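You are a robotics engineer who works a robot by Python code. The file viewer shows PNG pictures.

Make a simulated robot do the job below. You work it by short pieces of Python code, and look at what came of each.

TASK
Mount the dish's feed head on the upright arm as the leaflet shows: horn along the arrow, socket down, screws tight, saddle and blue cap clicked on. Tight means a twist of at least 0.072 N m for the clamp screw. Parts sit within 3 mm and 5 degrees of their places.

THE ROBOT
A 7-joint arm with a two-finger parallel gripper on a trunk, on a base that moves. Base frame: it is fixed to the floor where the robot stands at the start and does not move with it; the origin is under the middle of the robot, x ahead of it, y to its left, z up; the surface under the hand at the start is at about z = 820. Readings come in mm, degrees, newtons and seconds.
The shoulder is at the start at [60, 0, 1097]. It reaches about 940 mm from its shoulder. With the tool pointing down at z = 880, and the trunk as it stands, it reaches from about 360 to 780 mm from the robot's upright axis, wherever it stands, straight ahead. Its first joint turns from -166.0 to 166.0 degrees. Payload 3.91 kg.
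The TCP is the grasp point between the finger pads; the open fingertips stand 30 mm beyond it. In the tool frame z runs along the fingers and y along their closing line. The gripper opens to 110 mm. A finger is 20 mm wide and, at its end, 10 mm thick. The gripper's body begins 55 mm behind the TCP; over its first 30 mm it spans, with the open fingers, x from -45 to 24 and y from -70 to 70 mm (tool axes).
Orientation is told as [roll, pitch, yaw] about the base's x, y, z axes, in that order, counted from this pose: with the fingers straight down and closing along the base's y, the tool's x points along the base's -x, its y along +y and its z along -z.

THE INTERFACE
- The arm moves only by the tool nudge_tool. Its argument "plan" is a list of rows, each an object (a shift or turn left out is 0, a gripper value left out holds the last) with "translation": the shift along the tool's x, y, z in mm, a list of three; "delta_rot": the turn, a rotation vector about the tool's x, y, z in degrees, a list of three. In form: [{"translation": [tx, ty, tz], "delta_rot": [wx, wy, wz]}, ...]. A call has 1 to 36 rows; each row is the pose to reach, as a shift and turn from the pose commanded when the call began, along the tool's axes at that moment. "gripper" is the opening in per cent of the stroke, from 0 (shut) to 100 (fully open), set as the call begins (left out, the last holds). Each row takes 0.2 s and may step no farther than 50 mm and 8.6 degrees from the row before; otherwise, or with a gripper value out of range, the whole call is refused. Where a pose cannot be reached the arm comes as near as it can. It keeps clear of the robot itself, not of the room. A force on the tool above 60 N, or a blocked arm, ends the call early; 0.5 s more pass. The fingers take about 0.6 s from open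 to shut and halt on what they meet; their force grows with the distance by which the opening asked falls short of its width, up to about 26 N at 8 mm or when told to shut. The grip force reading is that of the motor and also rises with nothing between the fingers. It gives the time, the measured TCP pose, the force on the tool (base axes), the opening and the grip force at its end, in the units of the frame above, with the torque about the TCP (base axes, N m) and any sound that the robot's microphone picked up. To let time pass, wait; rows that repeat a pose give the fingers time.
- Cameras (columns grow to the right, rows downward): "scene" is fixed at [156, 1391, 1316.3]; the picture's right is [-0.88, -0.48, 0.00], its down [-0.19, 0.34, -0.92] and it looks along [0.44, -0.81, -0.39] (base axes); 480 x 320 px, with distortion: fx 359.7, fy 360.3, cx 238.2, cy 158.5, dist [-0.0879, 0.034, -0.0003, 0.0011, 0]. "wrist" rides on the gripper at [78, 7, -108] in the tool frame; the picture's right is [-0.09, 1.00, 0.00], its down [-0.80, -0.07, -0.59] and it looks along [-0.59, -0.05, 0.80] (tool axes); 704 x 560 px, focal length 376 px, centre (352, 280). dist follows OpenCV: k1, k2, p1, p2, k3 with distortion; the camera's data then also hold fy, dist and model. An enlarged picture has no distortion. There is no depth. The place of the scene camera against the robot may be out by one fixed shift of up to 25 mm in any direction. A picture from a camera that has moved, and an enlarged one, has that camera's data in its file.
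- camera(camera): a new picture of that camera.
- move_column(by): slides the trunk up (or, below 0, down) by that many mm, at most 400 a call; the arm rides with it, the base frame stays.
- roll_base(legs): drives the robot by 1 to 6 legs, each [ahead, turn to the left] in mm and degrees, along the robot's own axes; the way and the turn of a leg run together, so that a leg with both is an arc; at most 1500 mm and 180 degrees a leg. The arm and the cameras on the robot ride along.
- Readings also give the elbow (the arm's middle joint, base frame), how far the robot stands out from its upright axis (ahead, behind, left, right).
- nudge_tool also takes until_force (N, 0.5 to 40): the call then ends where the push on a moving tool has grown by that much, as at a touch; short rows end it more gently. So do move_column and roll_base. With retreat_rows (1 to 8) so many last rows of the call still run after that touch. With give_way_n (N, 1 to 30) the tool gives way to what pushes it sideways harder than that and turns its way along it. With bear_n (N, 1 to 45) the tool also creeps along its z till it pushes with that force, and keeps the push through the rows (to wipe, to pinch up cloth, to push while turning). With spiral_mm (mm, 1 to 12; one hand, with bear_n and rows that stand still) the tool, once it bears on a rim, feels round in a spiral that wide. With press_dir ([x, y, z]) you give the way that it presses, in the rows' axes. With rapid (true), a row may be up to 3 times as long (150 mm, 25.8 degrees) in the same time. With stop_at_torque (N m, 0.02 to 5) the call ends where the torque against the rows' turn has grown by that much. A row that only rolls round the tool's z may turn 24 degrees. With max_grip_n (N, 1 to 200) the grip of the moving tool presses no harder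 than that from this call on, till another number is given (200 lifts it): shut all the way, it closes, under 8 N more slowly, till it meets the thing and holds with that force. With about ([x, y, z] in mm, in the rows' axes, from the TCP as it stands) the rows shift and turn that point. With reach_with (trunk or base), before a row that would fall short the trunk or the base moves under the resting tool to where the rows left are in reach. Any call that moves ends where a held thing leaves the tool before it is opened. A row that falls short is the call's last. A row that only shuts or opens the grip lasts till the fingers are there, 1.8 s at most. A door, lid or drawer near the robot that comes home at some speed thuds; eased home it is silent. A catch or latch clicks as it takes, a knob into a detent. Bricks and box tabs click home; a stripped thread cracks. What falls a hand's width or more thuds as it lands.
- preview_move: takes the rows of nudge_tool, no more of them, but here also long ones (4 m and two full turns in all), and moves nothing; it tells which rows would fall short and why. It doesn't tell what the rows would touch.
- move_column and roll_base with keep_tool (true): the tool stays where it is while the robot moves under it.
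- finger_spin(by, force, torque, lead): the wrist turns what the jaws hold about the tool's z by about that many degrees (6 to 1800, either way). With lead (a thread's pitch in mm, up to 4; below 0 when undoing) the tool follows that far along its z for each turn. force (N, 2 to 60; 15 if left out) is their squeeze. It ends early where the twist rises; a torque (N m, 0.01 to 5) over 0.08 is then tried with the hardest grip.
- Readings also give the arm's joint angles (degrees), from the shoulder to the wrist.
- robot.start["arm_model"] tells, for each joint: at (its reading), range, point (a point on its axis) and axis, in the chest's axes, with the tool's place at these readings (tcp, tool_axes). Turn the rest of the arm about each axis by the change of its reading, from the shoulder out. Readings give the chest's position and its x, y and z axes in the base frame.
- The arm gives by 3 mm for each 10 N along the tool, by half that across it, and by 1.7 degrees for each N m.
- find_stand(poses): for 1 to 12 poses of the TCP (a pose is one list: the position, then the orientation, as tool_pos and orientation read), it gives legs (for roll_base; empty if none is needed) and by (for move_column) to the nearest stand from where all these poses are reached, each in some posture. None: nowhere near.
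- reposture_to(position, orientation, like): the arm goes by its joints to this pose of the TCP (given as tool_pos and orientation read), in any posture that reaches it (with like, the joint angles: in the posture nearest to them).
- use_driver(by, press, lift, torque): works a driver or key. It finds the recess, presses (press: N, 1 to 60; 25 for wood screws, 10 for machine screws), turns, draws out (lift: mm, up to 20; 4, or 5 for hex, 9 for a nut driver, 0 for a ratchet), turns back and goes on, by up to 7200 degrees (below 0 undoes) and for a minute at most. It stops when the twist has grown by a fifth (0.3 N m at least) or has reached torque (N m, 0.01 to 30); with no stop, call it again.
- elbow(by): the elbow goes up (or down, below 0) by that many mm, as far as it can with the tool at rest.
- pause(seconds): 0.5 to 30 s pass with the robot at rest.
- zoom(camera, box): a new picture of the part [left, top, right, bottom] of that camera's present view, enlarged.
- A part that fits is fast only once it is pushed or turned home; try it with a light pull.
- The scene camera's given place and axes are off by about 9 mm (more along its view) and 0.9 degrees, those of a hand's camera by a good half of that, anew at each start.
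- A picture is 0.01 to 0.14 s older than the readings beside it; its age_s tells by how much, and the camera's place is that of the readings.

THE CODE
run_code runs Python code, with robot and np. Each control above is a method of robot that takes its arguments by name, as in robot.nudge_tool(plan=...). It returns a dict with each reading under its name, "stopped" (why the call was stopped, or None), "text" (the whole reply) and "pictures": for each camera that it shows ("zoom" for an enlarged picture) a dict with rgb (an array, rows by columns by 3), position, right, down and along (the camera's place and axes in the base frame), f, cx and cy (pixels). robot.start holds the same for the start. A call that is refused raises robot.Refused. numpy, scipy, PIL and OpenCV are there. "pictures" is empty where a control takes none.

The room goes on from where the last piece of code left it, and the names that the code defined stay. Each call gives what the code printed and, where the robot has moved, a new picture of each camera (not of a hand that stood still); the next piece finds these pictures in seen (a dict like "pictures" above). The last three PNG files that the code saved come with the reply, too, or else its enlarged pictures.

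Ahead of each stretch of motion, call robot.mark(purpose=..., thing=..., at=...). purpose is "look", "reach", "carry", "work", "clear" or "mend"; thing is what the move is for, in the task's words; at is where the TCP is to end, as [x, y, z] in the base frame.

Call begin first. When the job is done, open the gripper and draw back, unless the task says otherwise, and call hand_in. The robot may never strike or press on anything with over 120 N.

Request:
begin()

```text
The code runs in /workdir/runs/start0.
t: 0.0
tool_pos: [408.7, 52.4, 1208.3]
orientation: [0.0, 0.0, 0.1]
force: [0.1, 0.3, 0.5]
ft_torque: [-0.01, 0.01, 0.02]
width: 110.2
grip_force: 0.0
joint angles: [-3.4, -4.8, 4.8, 111.5, 0.4, 73.2, 8.0]
elbow: [66.8, 4.5, 1477.9]
trunk travel left (down, up): [-542.0, 68.0]
robot x, y, heading: [2.2, -1.2, 0.2]
stands out: [453.0, 257.0, 277.0, 258.0]
chest position: [-0.1, 0.4, 1096.6]
chest axes: [[1.0, 0.0, 0.0], [0.0, 1.0, -0.0001], [0.0, 0.0001, 1.0]]
at 0 s; pictures: scene, wrist
```

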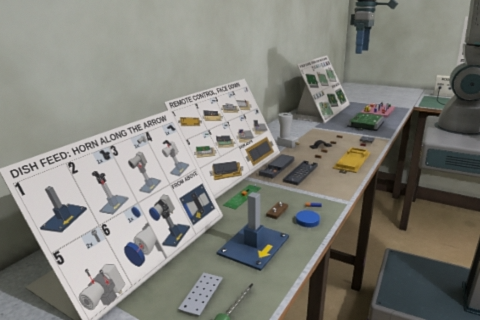

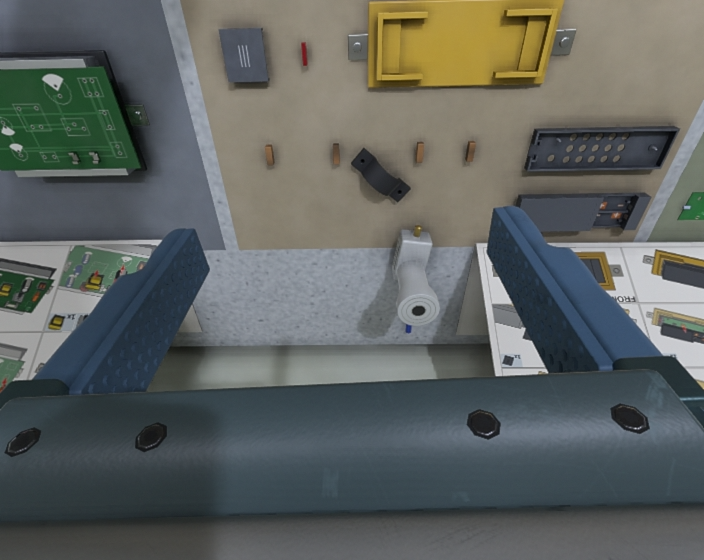

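```python
print(robot.start.keys())
print(robot.start['text'])
print(robot.start['arm_model'])
for k,p in robot.start['pictures'].items():
    print(k,{a:b for a,b in p.items() if a!='rgb'})
z=robot.zoom(camera='scene',box=[0,105,230,320])
z=robot.zoom(camera='scene',box=[0,140,120,240])
z=robot.zoom(camera='scene',box=[100,110,220,210])
```

```text
dict_keys(['stopped', 'text', 't', 'tool_pos', 'orientation', 'force', 'ft_torque', 'width', 'grip_force', 'joint angles', 'elbow', 'trunk travel left (down, up)', 'robot x, y, heading', 'stands out', 'chest position', 'chest axes', 'pictures', 'arm_model'])
t: 0.0
tool_pos: [408.7, 52.4, 1208.3]
orientation: [0.0, 0.0, 0.1]
force: [0.1, 0.3, 0.5]
ft_torque: [-0.01, 0.01, 0.02]
width: 110.2
grip_force: 0.0
joint angles: [-3.4, -4.8, 4.8, 111.5, 0.4, 73.2, 8.0]
elbow: [66.8, 4.5, 1477.9]
trunk travel left (down, up): [-542.0, 68.0]
robot x, y, heading: [2.2, -1.2, 0.2]
stands out: [453.0, 257.0, 277.0, 258.0]
chest position: [-0.1, 0.4, 1096.6]
chest axes: [[1.0, 0.0, 0.0], [0.0, 1.0, -0.0001], [0.0, 0.0001, 1.0]]
{'at': [-3.36, -4.76, 4.78, 111.52, 0.41, 73.22, 8.0], 'range': [[-164.0, 164.0], [-84.0, 118.0], [-147.0, 147.0], [2.0, 147.0], [-164.0, 164.0], [-115.0, 115.0], [-172.0, 172.0]], 'point': [[60.0, -0.1, -159.9], [60.0, -0.1, 0.1], [50.5, -0.7, 113.7], [65.8, 3.4, 381.9], [182.7, 20.1, 385.8], [408.4, 51.8, 317.1], [408.4, 51.8, 247.1]], 'axis': [[0.0, 0.0001, -1.0], [-0.0586, 0.9983, 0.0001], [-0.0829, -0.005, 0.9965], [-0.1413, 0.9899, -0.0068], [0.9481, 0.1334, -0.2886], [-0.1393, 0.9903, 0.0001], [0.0001, 0.0001, -1.0]], 'slides': [False, False, False, False, False, False, False], 'tcp': [408.4, 51.8, 112.1], 'tool_axes': [[-1.0, 0.0, -0.0001], [0.0, 1.0, 0.0001], [0.0001, 0.0001, -1.0]]}
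scene {'position': array([ 156. , 1391. , 1316.3]), 'right': array([-0.8759, -0.4824,  0.    ]), 'down': array([-0.1889,  0.343 , -0.9202]), 'along': array([ 0.4439, -0.806 , -0.3915]), 'f': 359.7, 'cx': 238.2, 'cy': 158.5, 'fy': 360.3, 'dist': array([-0.0879,  0.034 , -0.0003,  0.0011,  0.    ]), 'model': 'radial', 'age_s': 0.098}
wrist {'position': array([ 330.7,   58. , 1316. ]), 'right': array([8.750e-02, 9.961e-01, 1.000e-04]), 'down': array([ 0.8005, -0.0704,  0.5951]), 'along': array([ 0.5928, -0.052 , -0.8037]), 'f': 376.2, 'cx': 352.0, 'cy': 280.0, 'age_s': 0.088}
at 0 s; pictures: 002_zoom.png, 003_zoom.png, 004_zoom.png
```

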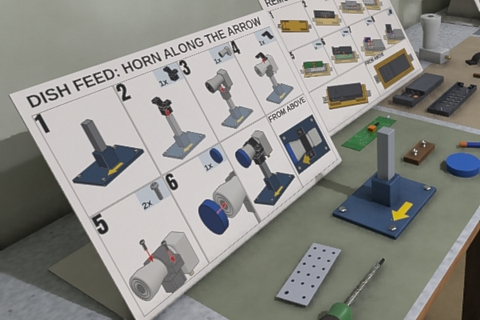

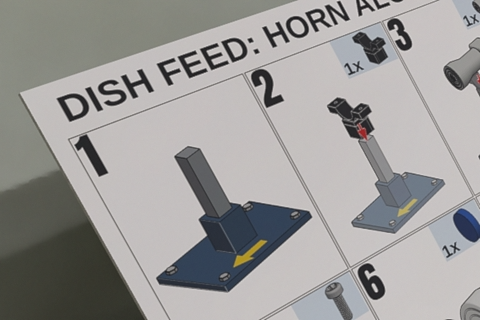

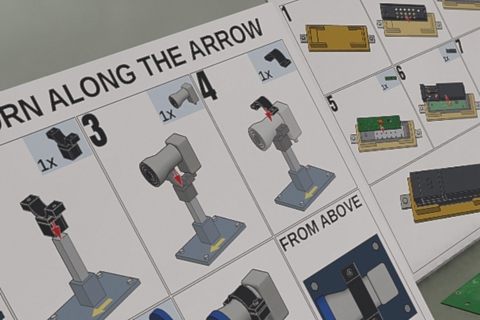

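```python
from PIL import Image
def Z(cam,box,name=None,scale=2):
    z=robot.zoom(camera=cam,box=list(box))['pictures']['zoom']
    if name:
        im=Image.fromarray(z['rgb']); im=im.resize((im.width*scale,im.height*scale),Image.LANCZOS); im.save(name)
    return z
a=Z('scene',[55,150,145,210],'a.png')
a=Z('scene',[115,130,205,190],'b.png')
a=Z('scene',[45,235,165,315],'c.png')
print({k:v for k,v in a.items() if k!='rgb'}, a['rgb'].shape)
```

```text
{'position': array([ 156. , 1391. , 1316.3]), 'right': array([-0.8759, -0.4824,  0.    ]), 'down': array([-0.1889,  0.343 , -0.9202]), 'along': array([ 0.4439, -0.806 , -0.3915]), 'f': 1346.5, 'cx': 754.3, 'cy': -288.3, 'age_s': 0.098} (320, 480, 3)
at 0 s; pictures: a.png, b.png, c.png
```

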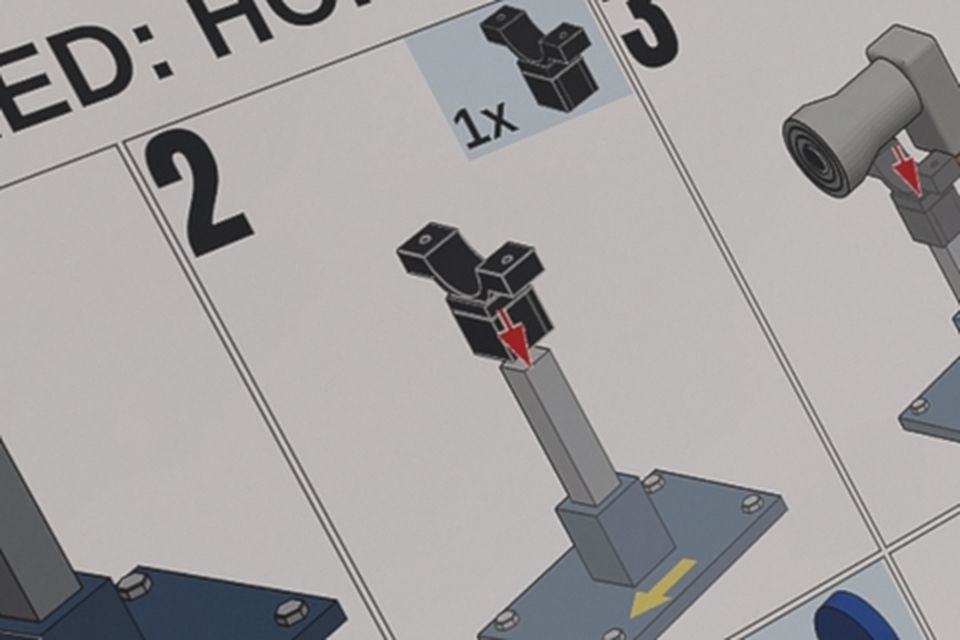

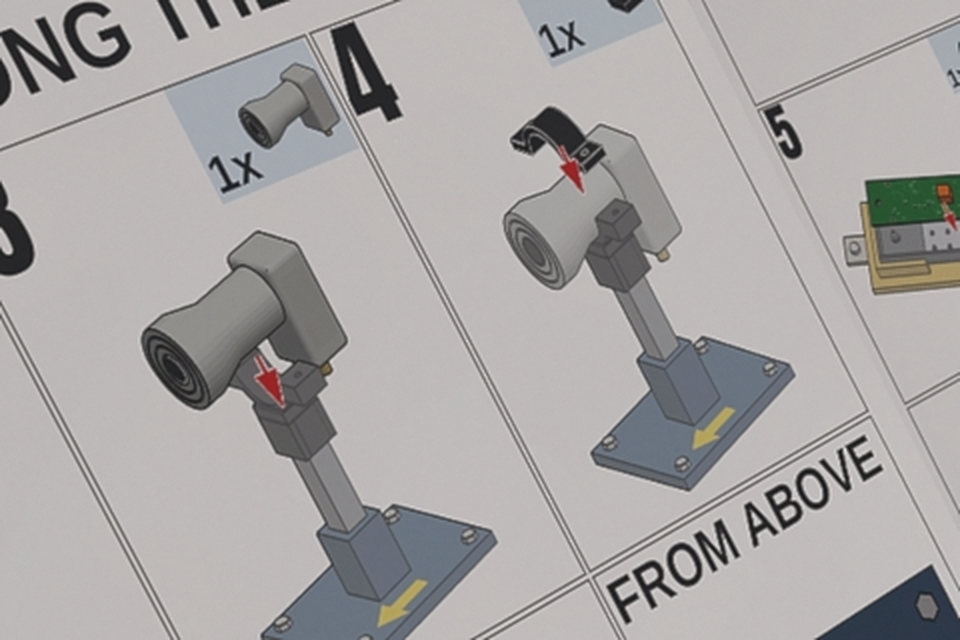

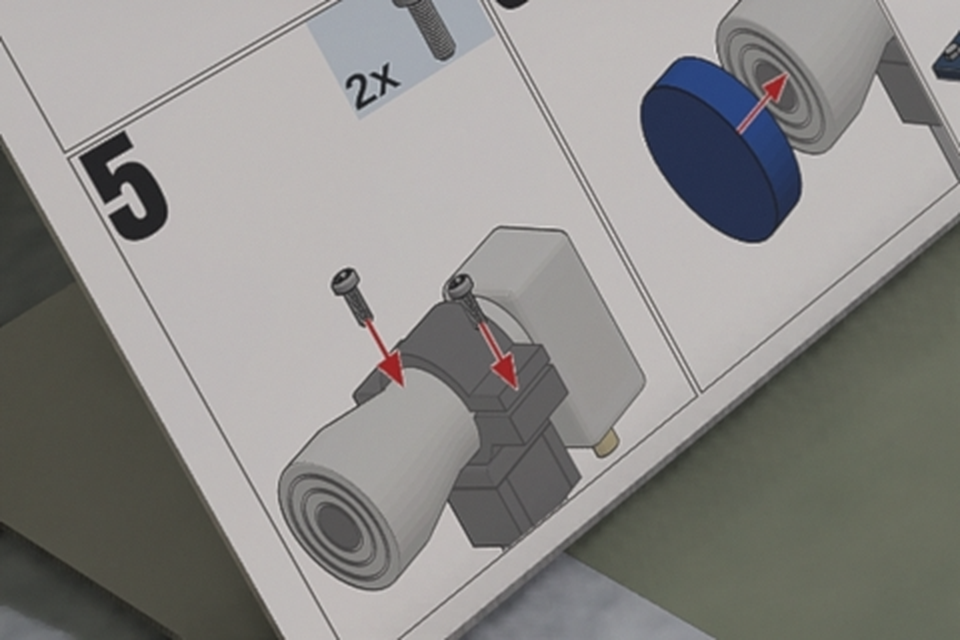

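```python
a=Z('scene',[110,195,215,265],'a.png')
a=Z('scene',[155,175,245,235],'b.png')
a=Z('scene',[200,175,335,275],'c.png')
```

```text
at 0 s; pictures: a.png, b.png, c.png
```

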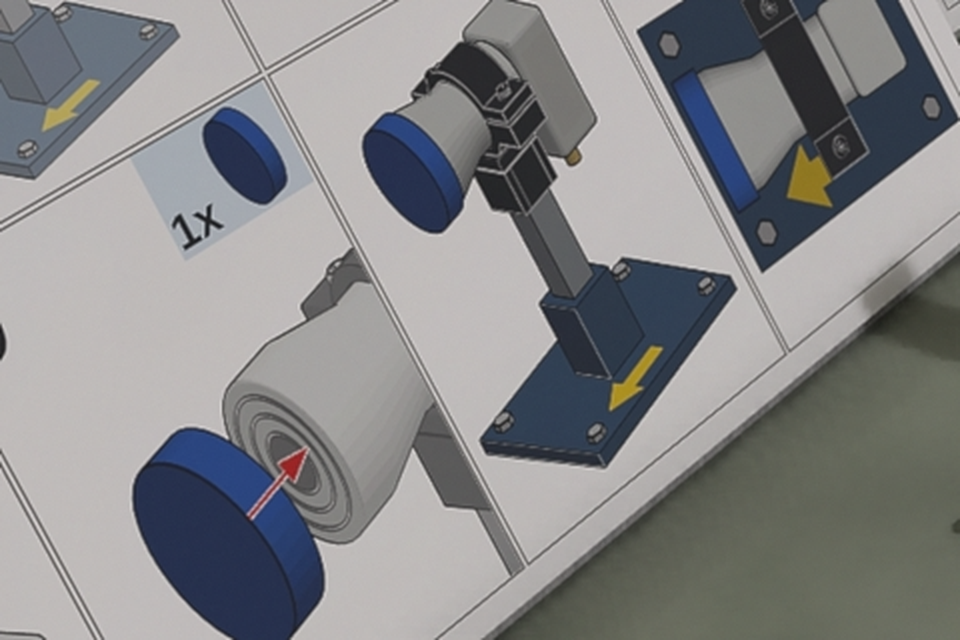

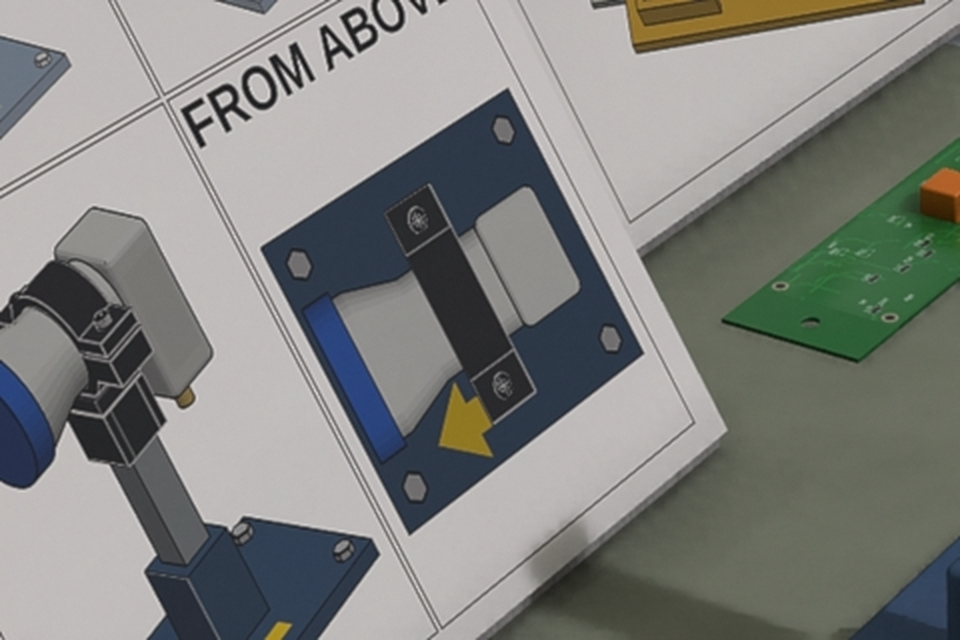

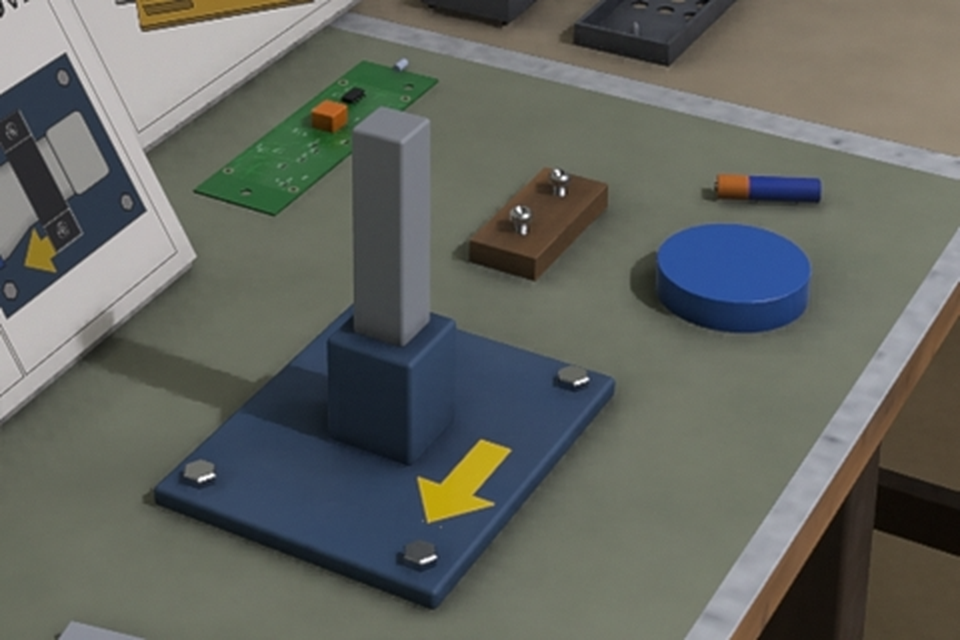

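```python
a=Z('scene',[255,105,375,185],'a.png')
a=Z('scene',[165,250,270,320],'b.png')
a=Z('scene',[320,80,440,160],'c.png')
```

```text
at 0 s; pictures: a.png, b.png, c.png
```

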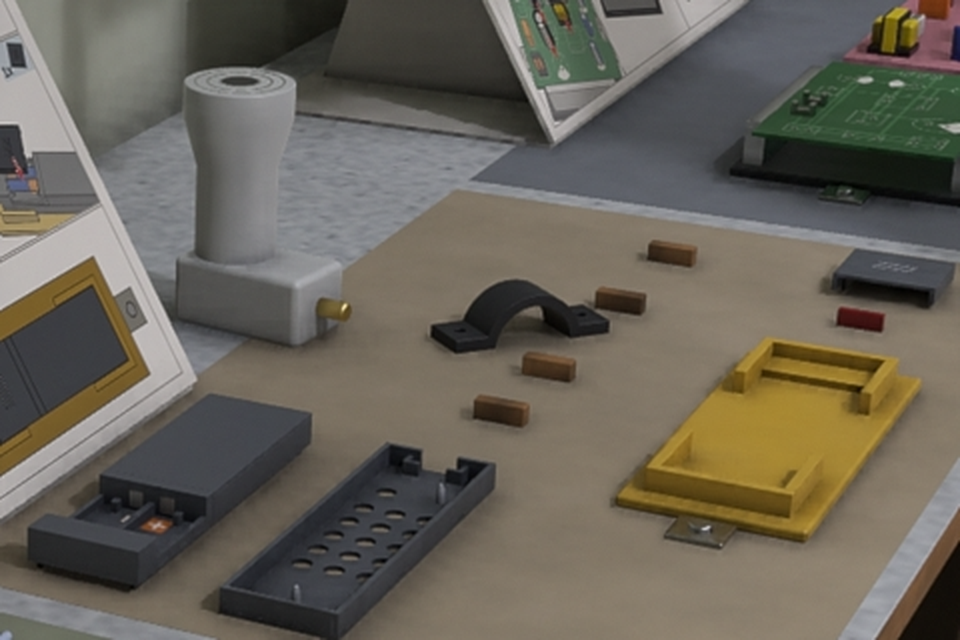

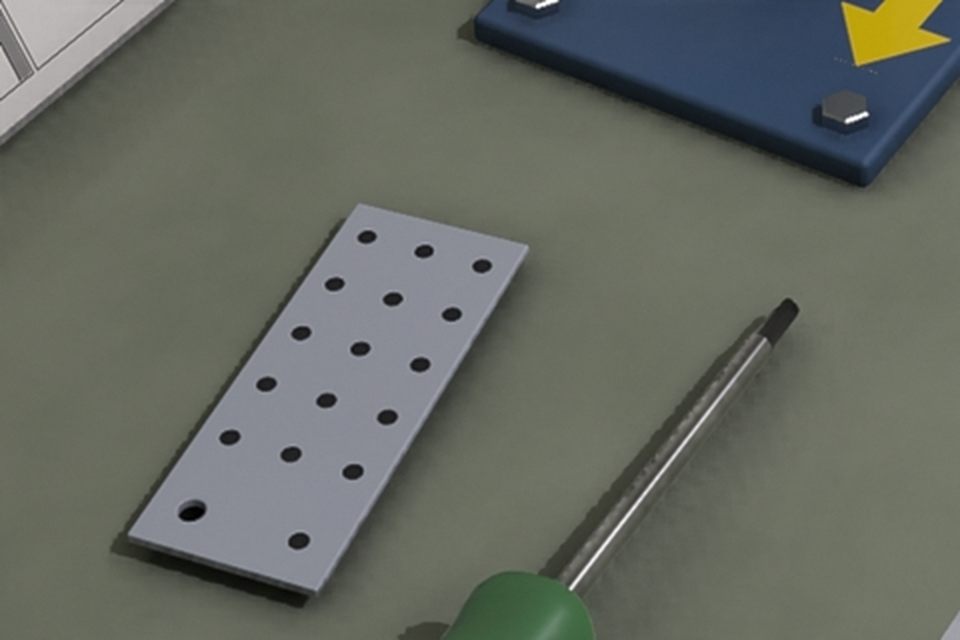

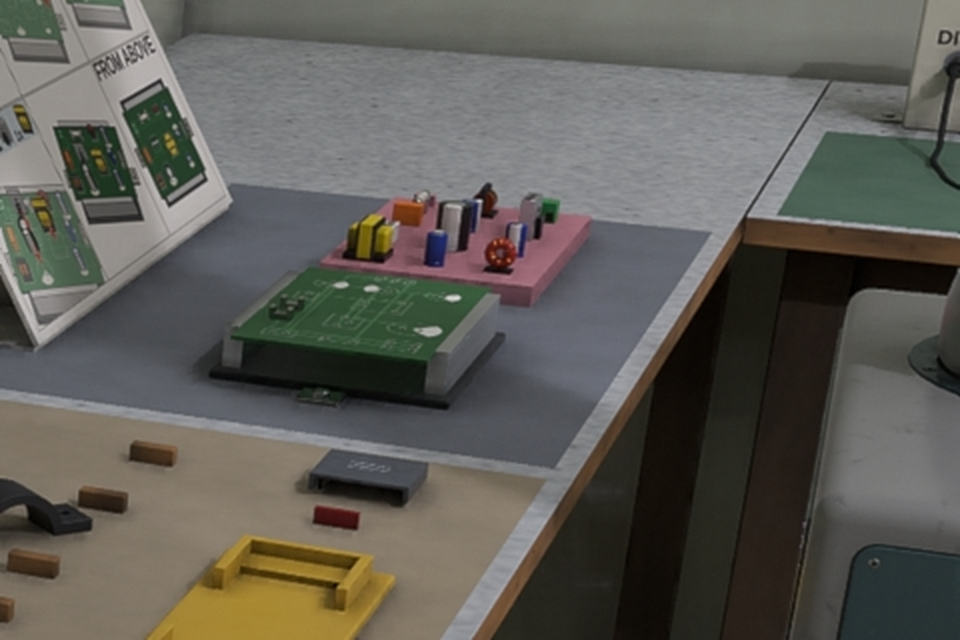

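```python
import cv2
from scipy.spatial.transform import Rotation as Rot
def ray(p,u,v):
    if 'dist' in p and p.get('dist') is not None:
        K=np.array([[p['f'],0,p['cx']],[0,p.get('fy',p['f']),p['cy']],[0,0,1.]])
        x,y=cv2.undistortPoints(np.array([[[u,v]]],float),K,np.array(p['dist']))[0,0]
    else:
        x=(u-p['cx'])/p['f']; y=(v-p['cy'])/p.get('fy',p['f'])
    d=x*np.array(p['right'])+y*np.array(p['down'])+np.array(p['along'])
    return np.array(p['position'],float),d/np.linalg.norm(d)
def onz(p,u,v,z):
    o,d=ray(p,u,v); return o+d*(z-o[2])/d[2]
def proj(p,X):
    X=np.array(X,float)-p['position']
    x=X@p['right'];y=X@p['down'];z=X@p['along']
    x=x/z;y=y/z
    if 'dist' in p:
        k1,k2,p1,p2,k3=p['dist'];r=x*x+y*y;s=1+k1*r+k2*r*r+k3*r**3
        x,y=x*s+2*p1*x*y+p2*(r+2*x*x),y*s+p1*(r+2*y*y)+2*p2*x*y
    return np.stack([p['cx']+p['f']*x,p['cy']+p.get('fy',p['f'])*y],-1)
np.set_printoptions(precision=2,suppress=True,linewidth=150)
S0=robot.start['pictures']['scene'];W0=robot.start['pictures']['wrist']
for n,uv in dict(stand=(255,247),cap=(308,221),screws=(277,213),drivertip=(251,285),handle=(220,318),lnb=(287,145),clamp=(321,147),edge1=(285,318),edge2=(350,205),edge3=(415,108),leaf1=(85,325),leaf2=(222,217),leaf3=(279,152)).items():
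    print(n,onz(S0,*uv,820))
for n,uv in dict(lnb=(412,260),clamp=(380,176),wall=(350,346),leaf=(477,245)).items():
    print(n,onz(W0,*uv,820))
a=Z('wrist',[330,130,470,350],'a.png',1)
a=Z('wrist',[564,120,704,260],'b.png',1)
a=Z('scene',[340,0,480,320],'c.png')
```

```text
stand [441.67 794.35 820.  ]
cap [371.86 635.57 820.  ]
screws [455.52 637.69 820.  ]
drivertip [394.75 906.17 820.  ]
handle [ 404.84 1005.17  820.  ]
lnb [617.58 161.44 820.  ]
clamp [495.35 118.15 820.  ]
edge1 [305.55 950.77 820.  ]
edge2 [296.4  505.35 820.  ]
edge3 [ 216.68 -703.25  820.  ]
leaf1 [ 597.68 1134.44  820.  ]
leaf2 [571.08 723.22 820.  ]
leaf3 [616.55 243.28 820.  ]
lnb [665.71 123.68 820.  ]
clamp [524.35  79.31 820.  ]
wall [850.44   8.6  820.  ]
leaf [646.76 222.86 820.  ]
at 0 s; pictures: a.png, b.png, c.png
```

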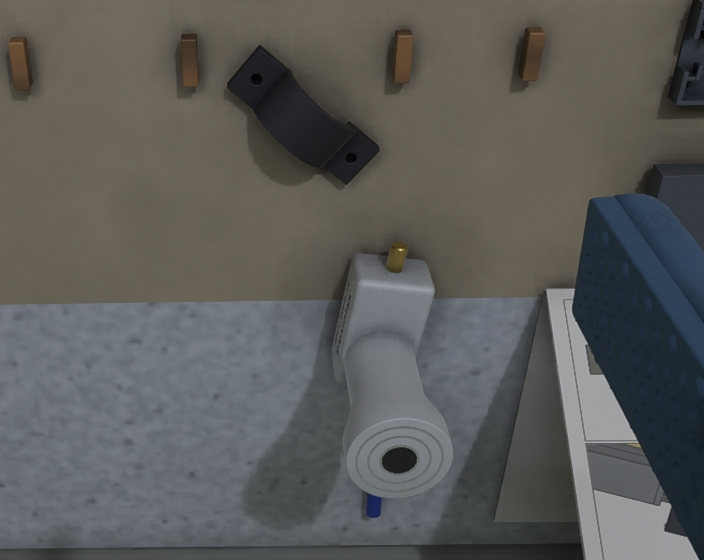

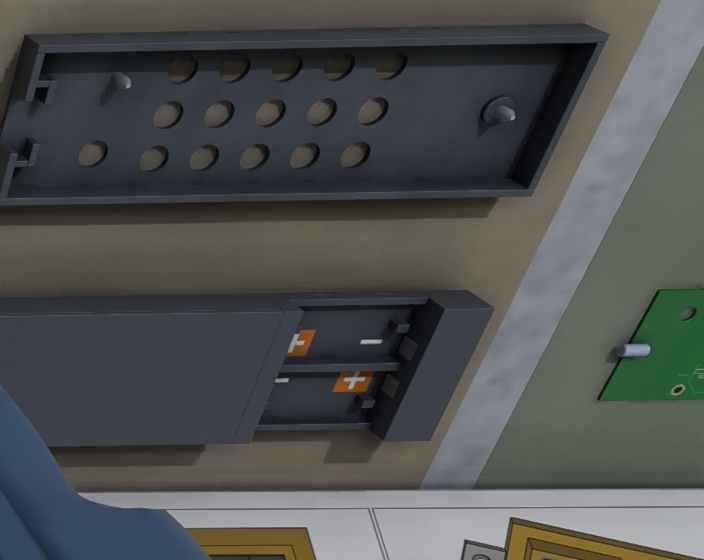

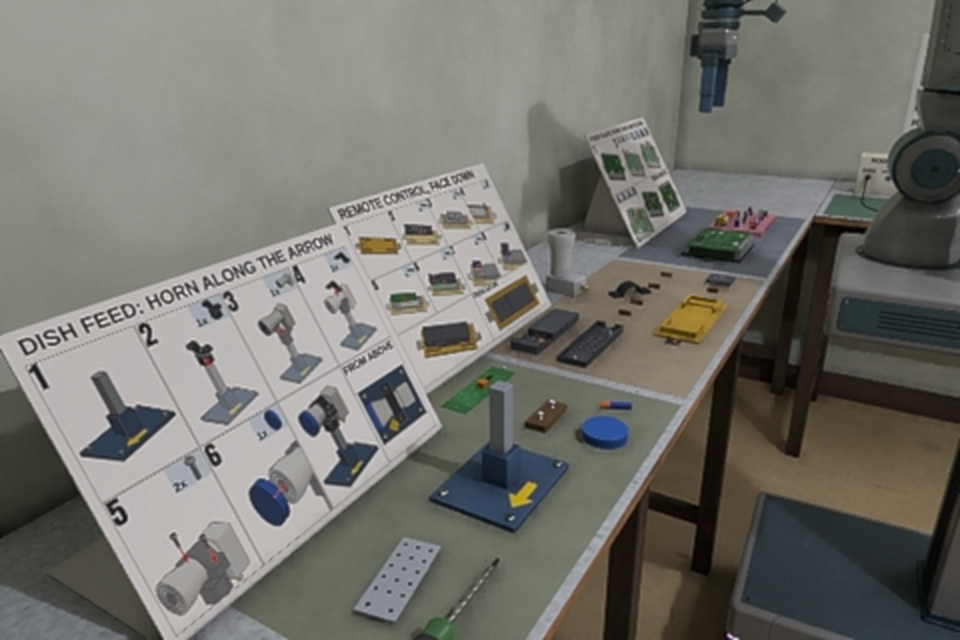

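```python
a=Z('wrist',[0,0,352,280],'a.png',1)
a=Z('scene',[60,240,180,320],'b.png')
a=Z('scene',[270,50,390,130],'c.png')
```

```text
at 0 s; pictures: a.png, b.png, c.png
```

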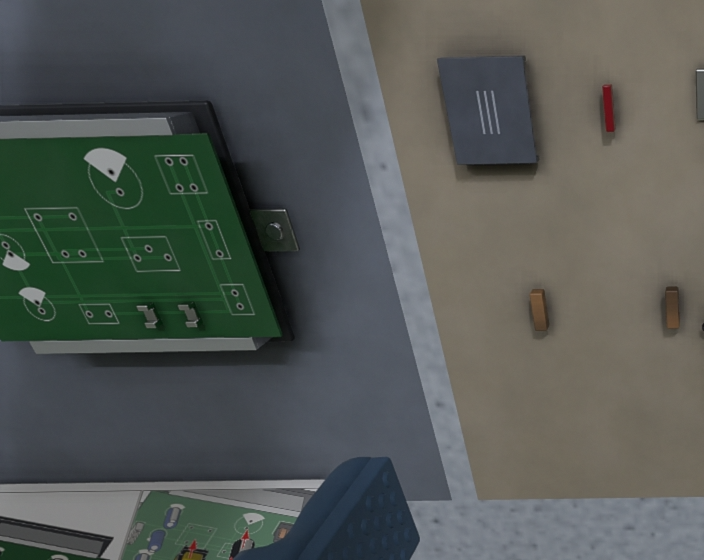

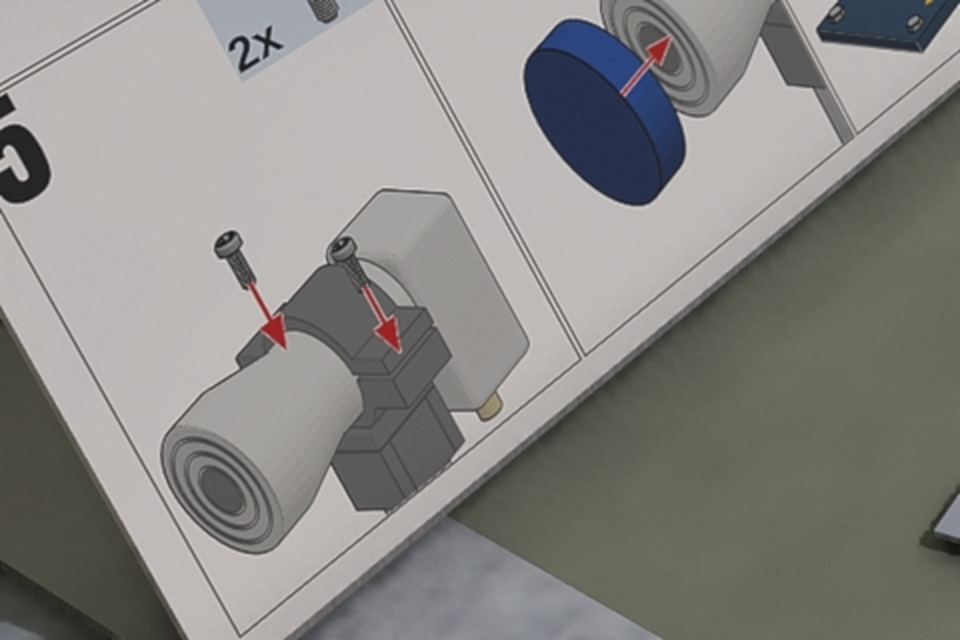

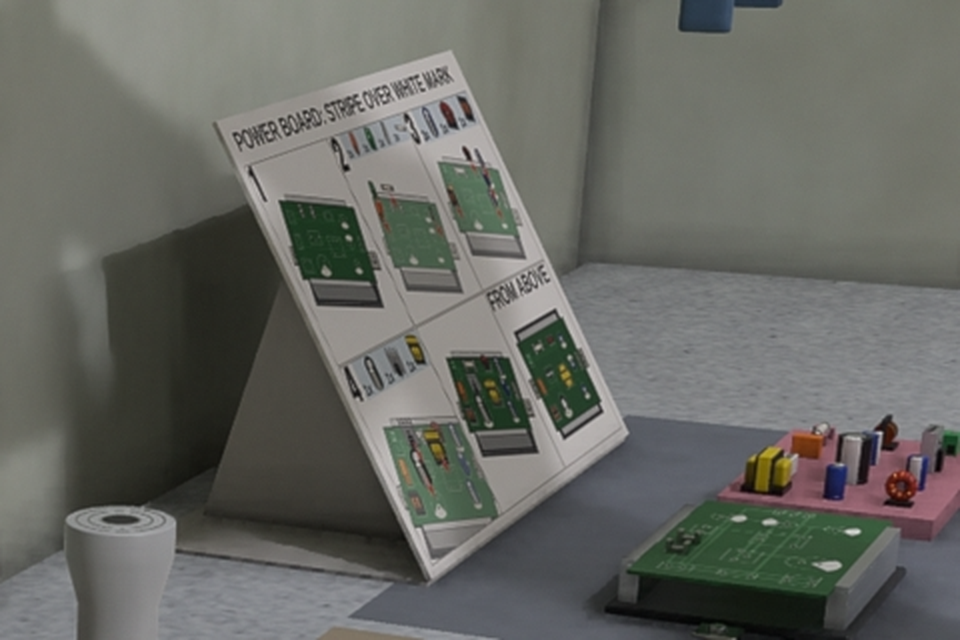

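```python
a=Z('scene',[330,0,480,100],'a.png')
a=Z('scene',[360,70,480,150],'b.png')
a=Z('scene',[240,160,480,320],'c.png')
```

```text
at 0 s; pictures: a.png, b.png, c.png
```

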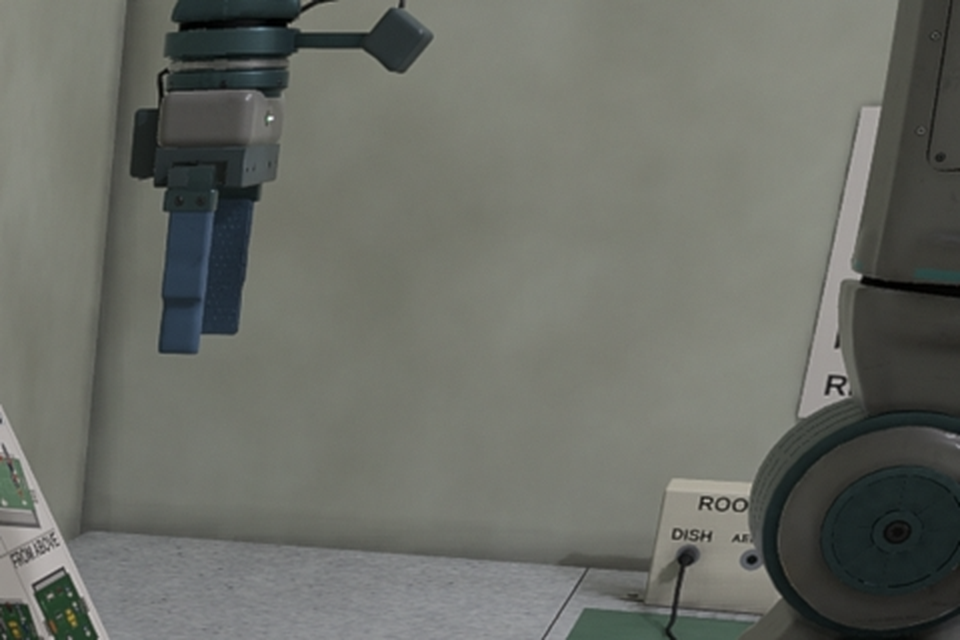

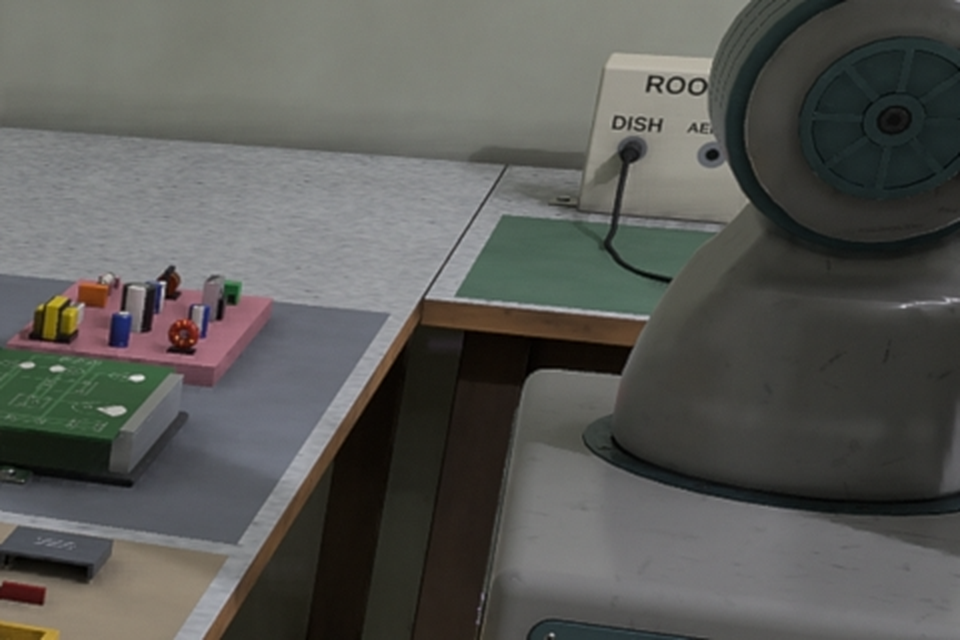

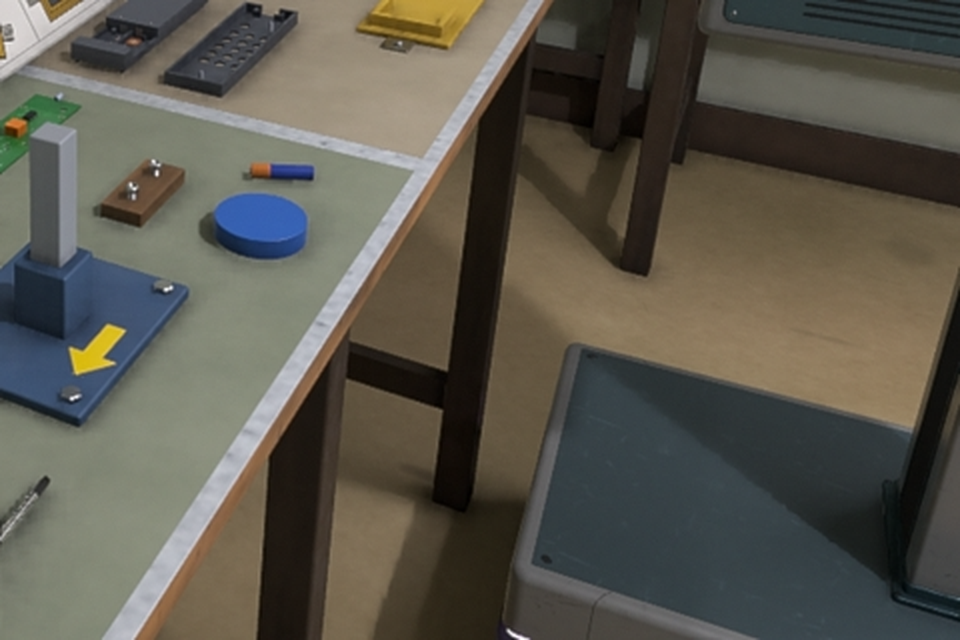

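```python
from scipy.spatial.transform import Slerp
from scipy.optimize import least_squares
R0=np.diag([-1.,1,-1])
def RM(rpy): return Rot.from_euler('xyz',rpy,degrees=True).as_matrix()@R0
def RPY(R): return Rot.from_matrix(R@R0.T).as_euler('xyz',degrees=True)
def rv(v): return Rot.from_rotvec(np.radians(np.array(v,float))).as_matrix()
AM=robot.start['arm_model']
def fk(q,allp=False):
    T=np.eye(4);pts=[]
    for i in range(7):
        a=np.array(AM['axis'][i]);a/=np.linalg.norm(a);p=np.array(AM['point'][i])
        pts.append(T[:3,:3]@p+T[:3,3])
        R=rv(a*(q[i]-AM['at'][i]));M=np.eye(4);M[:3,:3]=R;M[:3,3]=p-R@p;T=T@M
    P=T[:3,:3]@np.array(AM['tcp'])+T[:3,3];R=T[:3,:3]@np.array(AM['tool_axes']).T
    return (P,R,np.array(pts)) if allp else (P,R)
last=robot.start
LOG=[]
def upd(r,show=True):
    global last
    last=r;LOG.append({k:v for k,v in r.items() if k!='pictures'})
    if show: print(r['text'])
    return r
def brief(r):
    print('t',r['t'],'pos',r['tool_pos'],'ori',r['orientation'],'F',r['force'],'T',r['ft_torque'],'w',r['width'],'g',r['grip_force'],'stop',r['stopped'],{k:v for k,v in r.items() if k not in robot.start})
def cur(): return np.array(last['tool_pos'],float),RM(last['orientation'])
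def rows_from(poses,P0=None,Ra=None):
    if P0 is None: P0,Ra=cur()
    return [dict(translation=[float(x) for x in Ra.T@(p-P0)],delta_rot=[float(x) for x in np.degrees(Rot.from_matrix(Ra.T@R).as_rotvec())]) for p,R in poses]
def path(wps,step=42,rstep=7.5,smooth=25,P0=None,Ra=None,ease=True):
    # smooth path through waypoints [(pos,R),...] -> list of poses
    if P0 is None: P0,Ra=cur()
    Ps=[P0]+[np.array(w[0],float) for w in wps];Rs=[Ra]+[w[1] for w in wps]
    L=[max(np.linalg.norm(Ps[i+1]-Ps[i])/step,np.degrees(Rot.from_matrix(Rs[i].T@Rs[i+1]).magnitude())/rstep,1e-3) for i in range(len(wps))]
    s=np.r_[0,np.cumsum(L)];Ps=np.array(Ps);sl=Slerp(s,Rot.from_matrix(np.array(Rs)))
    n=int(np.ceil(s[-1]+(1.0 if ease else 0)));n=max(n,1)
    w=np.ones(n)
    if ease and n>=2: w[0]=w[-1]=0.5
    ts=np.cumsum(w)/w.sum()*s[-1];out=[]
    for t in ts:
        h=min(smooth/step,t,s[-1]-t);tt=np.clip(t+np.linspace(-1,1,9)*max(h,0),0,s[-1])
        p=np.array([np.interp(tt,s,Ps[:,k]).mean() for k in range(3)])
        out.append((p,sl(tt).mean().as_matrix()))
    return out
def go(wps,show=False,step=42,rstep=7.5,smooth=25,hold=0,ease=True,**kw):
    rows=rows_from(path(wps,step,rstep,smooth,ease=ease));rows+= [rows[-1]]*hold
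    assert len(rows)<=36,len(rows)
    r=upd(robot.nudge_tool(plan=rows,**kw),show)
    if not show: brief(r);print('  q',r['joint angles'],'elbow',r['elbow'])
    return r
def prev(wps,**kw):
    rows=rows_from(path(wps,**kw));r=robot.preview_move(plan=rows);print(len(rows),r['text']);return r
for uv,y in (((382.5,246.3),-258),((368,303.7),258),((427,117),-150),((416,165),150)):
    o,d=ray(S0,*uv);print(o+d*(y-o[1])/d[1])
print(onz(S0,240+465/4,160+510/4,0),onz(S0,240+645/4,160+275/4,0))
print(proj(S0,[408.7,52.4+60,1178.3]),(330+180/6.4,352/6.4))
r=prev([([340,250,1260],RM([0,-15,40])),([180,420,1300],RM([0,-30,70]))])
```

```text
[ 227.16 -258.    202.65]
[213.39 258.   279.15]
[ 150.79 -150.    921.42]
[155.17 150.   830.07]
[ 304.68 -132.74    0.  ] [ 160.1  -809.95    0.  ]
[355.32  51.95] (358.125, 55.0)
13 every row is in reach
at 0 s; pictures: scene, wrist
```

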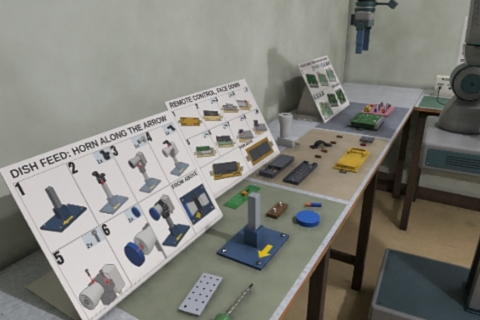

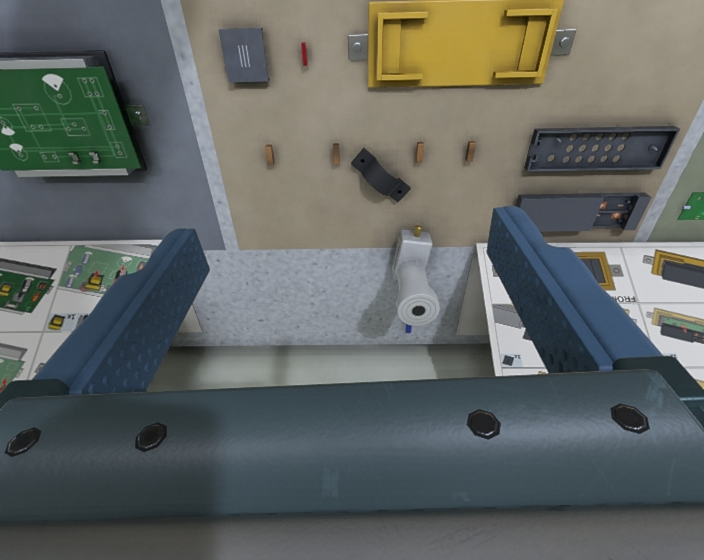

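```python
robot.mark(purpose='look',thing='saddle',at=[230,440,1290])
r=go([([360,260,1250],RM([0,-15,36])),([230,440,1290],RM([0,-28,70]))],show=True,smooth=80)
```

```text
t: 2.9
tool_pos: [229.5, 437.7, 1290.0]
orientation: [0.2, -27.9, 69.8]
force: [0.3, 0.0, -0.1]
ft_torque: [-0.02, 0.01, 0.01]
width: 110.2
grip_force: 0.0
joint angles: [-32.0, -3.2, 34.5, 99.9, 4.1, 54.8, -4.5]
elbow: [57.3, 22.6, 1479.9]
joints allow a turn about the tool's z of: [180.0, -170.0]
trunk travel left (down, up): [-542.0, 68.0]
robot x, y, heading: [2.2, -1.2, 0.2]
stands out: [300.0, 257.0, 480.0, 258.0]
chest position: [0.0, 0.5, 1096.6]
chest axes: [[1.0, 0.0, -0.0001], [0.0, 1.0, -0.0002], [0.0001, 0.0002, 1.0]]
at 3 s; pictures: scene, wrist
```

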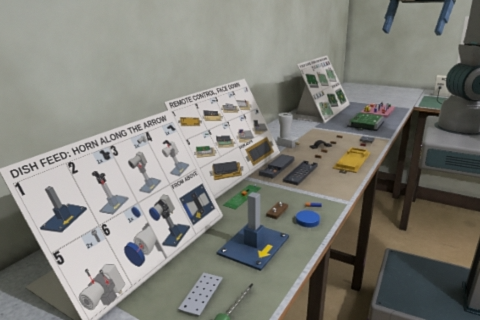

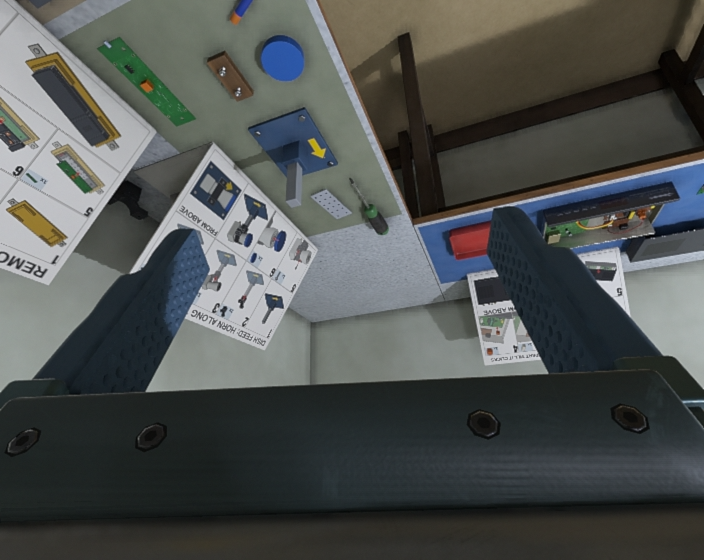

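```python
W1=seen['wrist']
for n,uv in dict(saddle=(128,195),l1=(157,131),l2=(213,142),l3=(319,249),corner=(413,219),side=(700,152),edge=(312,0),wallc=(311,323),stand=(290,147),cap=(283,59),tip=(351,180),handle=(384,232),blk=(230,76)).items():
    print(n,onz(W1,*uv,820))
Z1a=Z('wrist',[80,130,220,241],'a.png',1)
Z1b=Z('wrist',[190,20,350,147],'b.png',1)
Z1c=Z('wrist',[235,100,415,243],'c.png',1)
```

```text
saddle [860.16 723.59 820.  ]
l1 [665.64 629.47 820.  ]
l2 [598.67 691.62 820.  ]
l3 [ 616.52 1116.39  820.  ]
corner [ 344.01 1100.63  820.  ]
side [-240.79 1149.63  820.  ]
edge [322.34 567.66 820.  ]
wallc [ 944.2 1638.   820. ]
stand [482.61 764.48 820.  ]
cap [398.82 616.69 820.  ]
tip [420.09 899.73 820.  ]
handle [ 427.74 1121.65  820.  ]
blk [484.63 603.98 820.  ]
at 3 s; pictures: a.png, b.png, c.png
```

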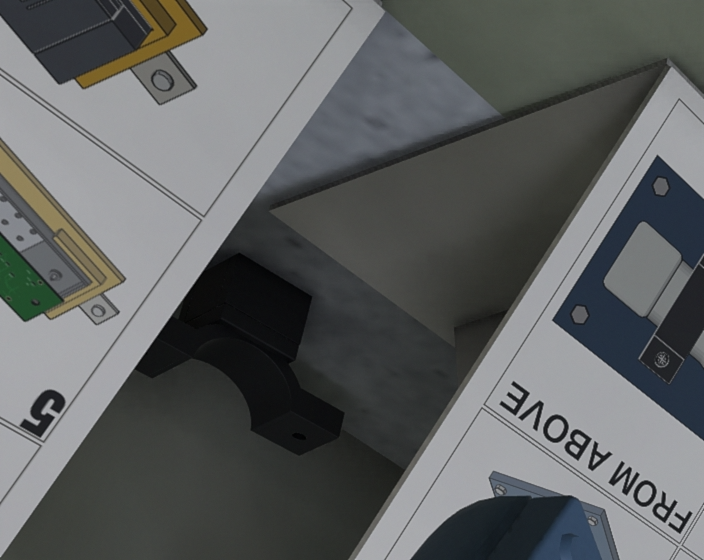

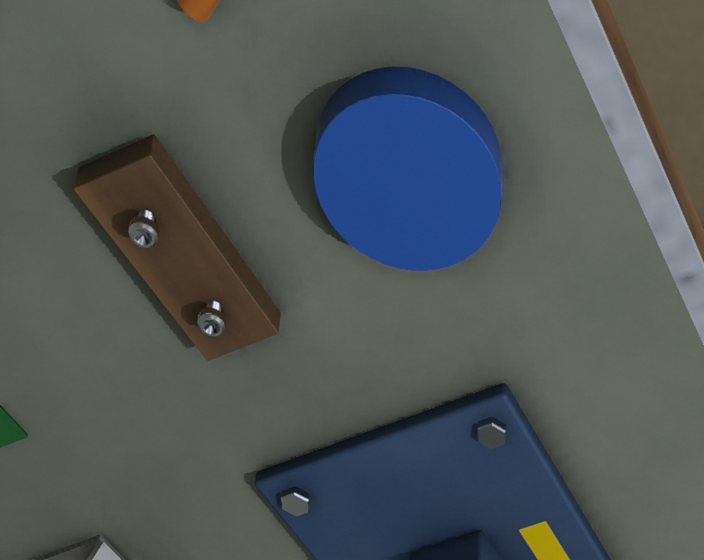

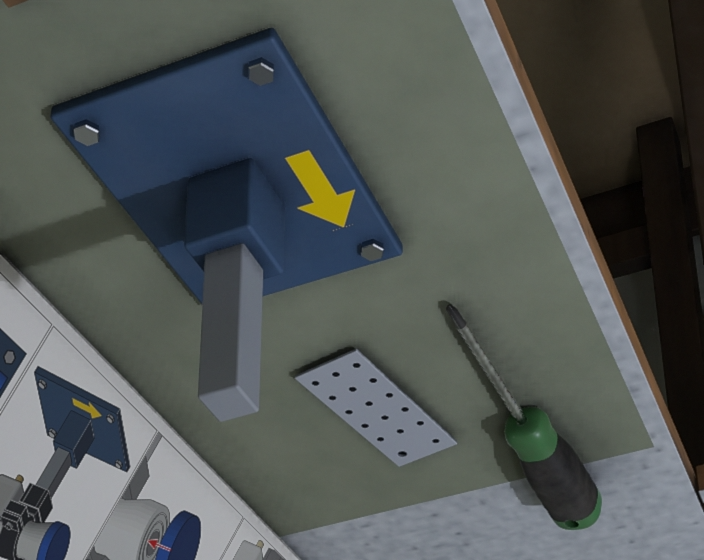

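```python
from PIL import ImageDraw
def save(z,name,gamma=1,scale=1,pts=None,grid=False,gain=1):
    a=(255*np.clip(gain*z['rgb']/255.,0,1)**gamma).astype(np.uint8)
    im=Image.fromarray(a)
    if scale!=1: im=im.resize((int(im.width*scale),int(im.height*scale)),Image.LANCZOS)
    d=ImageDraw.Draw(im)
    if pts is not None:
        for X in pts:
            u,v=(proj(z,X))*scale; d.line([u-4,v,u+4,v],fill=(255,0,0));d.line([u,v-4,u,v+4],fill=(255,0,0))
    im.save(name)
def mosaic(cam,n=4):
    W,H=(704,560) if cam=='wrist' else (480,320)
    big=np.zeros((H*n,W*n,3),np.uint8);first=None
    for i in range(n):
        for j in range(n):
            if cam=='wrist' and i*H/n>400: continue
            z=robot.zoom(camera=cam,box=[j*W/n,i*H/n,(j+1)*W/n,(i+1)*H/n])['pictures']['zoom']
            big[i*H:(i+1)*H,j*W:(j+1)*W]=z['rgb']
            if first is None:first=dict(z)
    first['rgb']=big;return first
M1=mosaic('wrist')
print({k:v for k,v in M1.items() if k!='rgb'})
Z1s=Z('wrist',[70,150,190,245]);save(Z1s,'a.png',0.5,1.5)
def crop(M,box,scale=1):
    l,t,r,b=box;z=dict(M);z['rgb']=M['rgb'][t:b,l:r];z['cx']=M['cx']-l;z['cy']=M['cy']-t
    if scale!=1:
        z['rgb']=cv2.resize(z['rgb'],None,fx=scale,fy=scale,interpolation=cv2.INTER_CUBIC if scale>1 else cv2.INTER_AREA);z['f']=M['f']*scale;z['cx']*=scale;z['cy']*=scale
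    return z
C1=crop(M1,[0,400,1400,1500]);save(C1,'b.png',0.8)
ZS1=Z('scene',[130,70,310,190],'c.png')
```

```text
{'position': array([ 183.1,  326.4, 1347.9]), 'right': array([-0.91,  0.41,  0.05]), 'down': array([0.22, 0.38, 0.9 ]), 'along': array([ 0.36,  0.83, -0.43]), 'f': 1504.8, 'cx': 1408.0, 'cy': 1120.0, 'age_s': 0.107}
at 3 s; pictures: a.png, b.png, c.png
```

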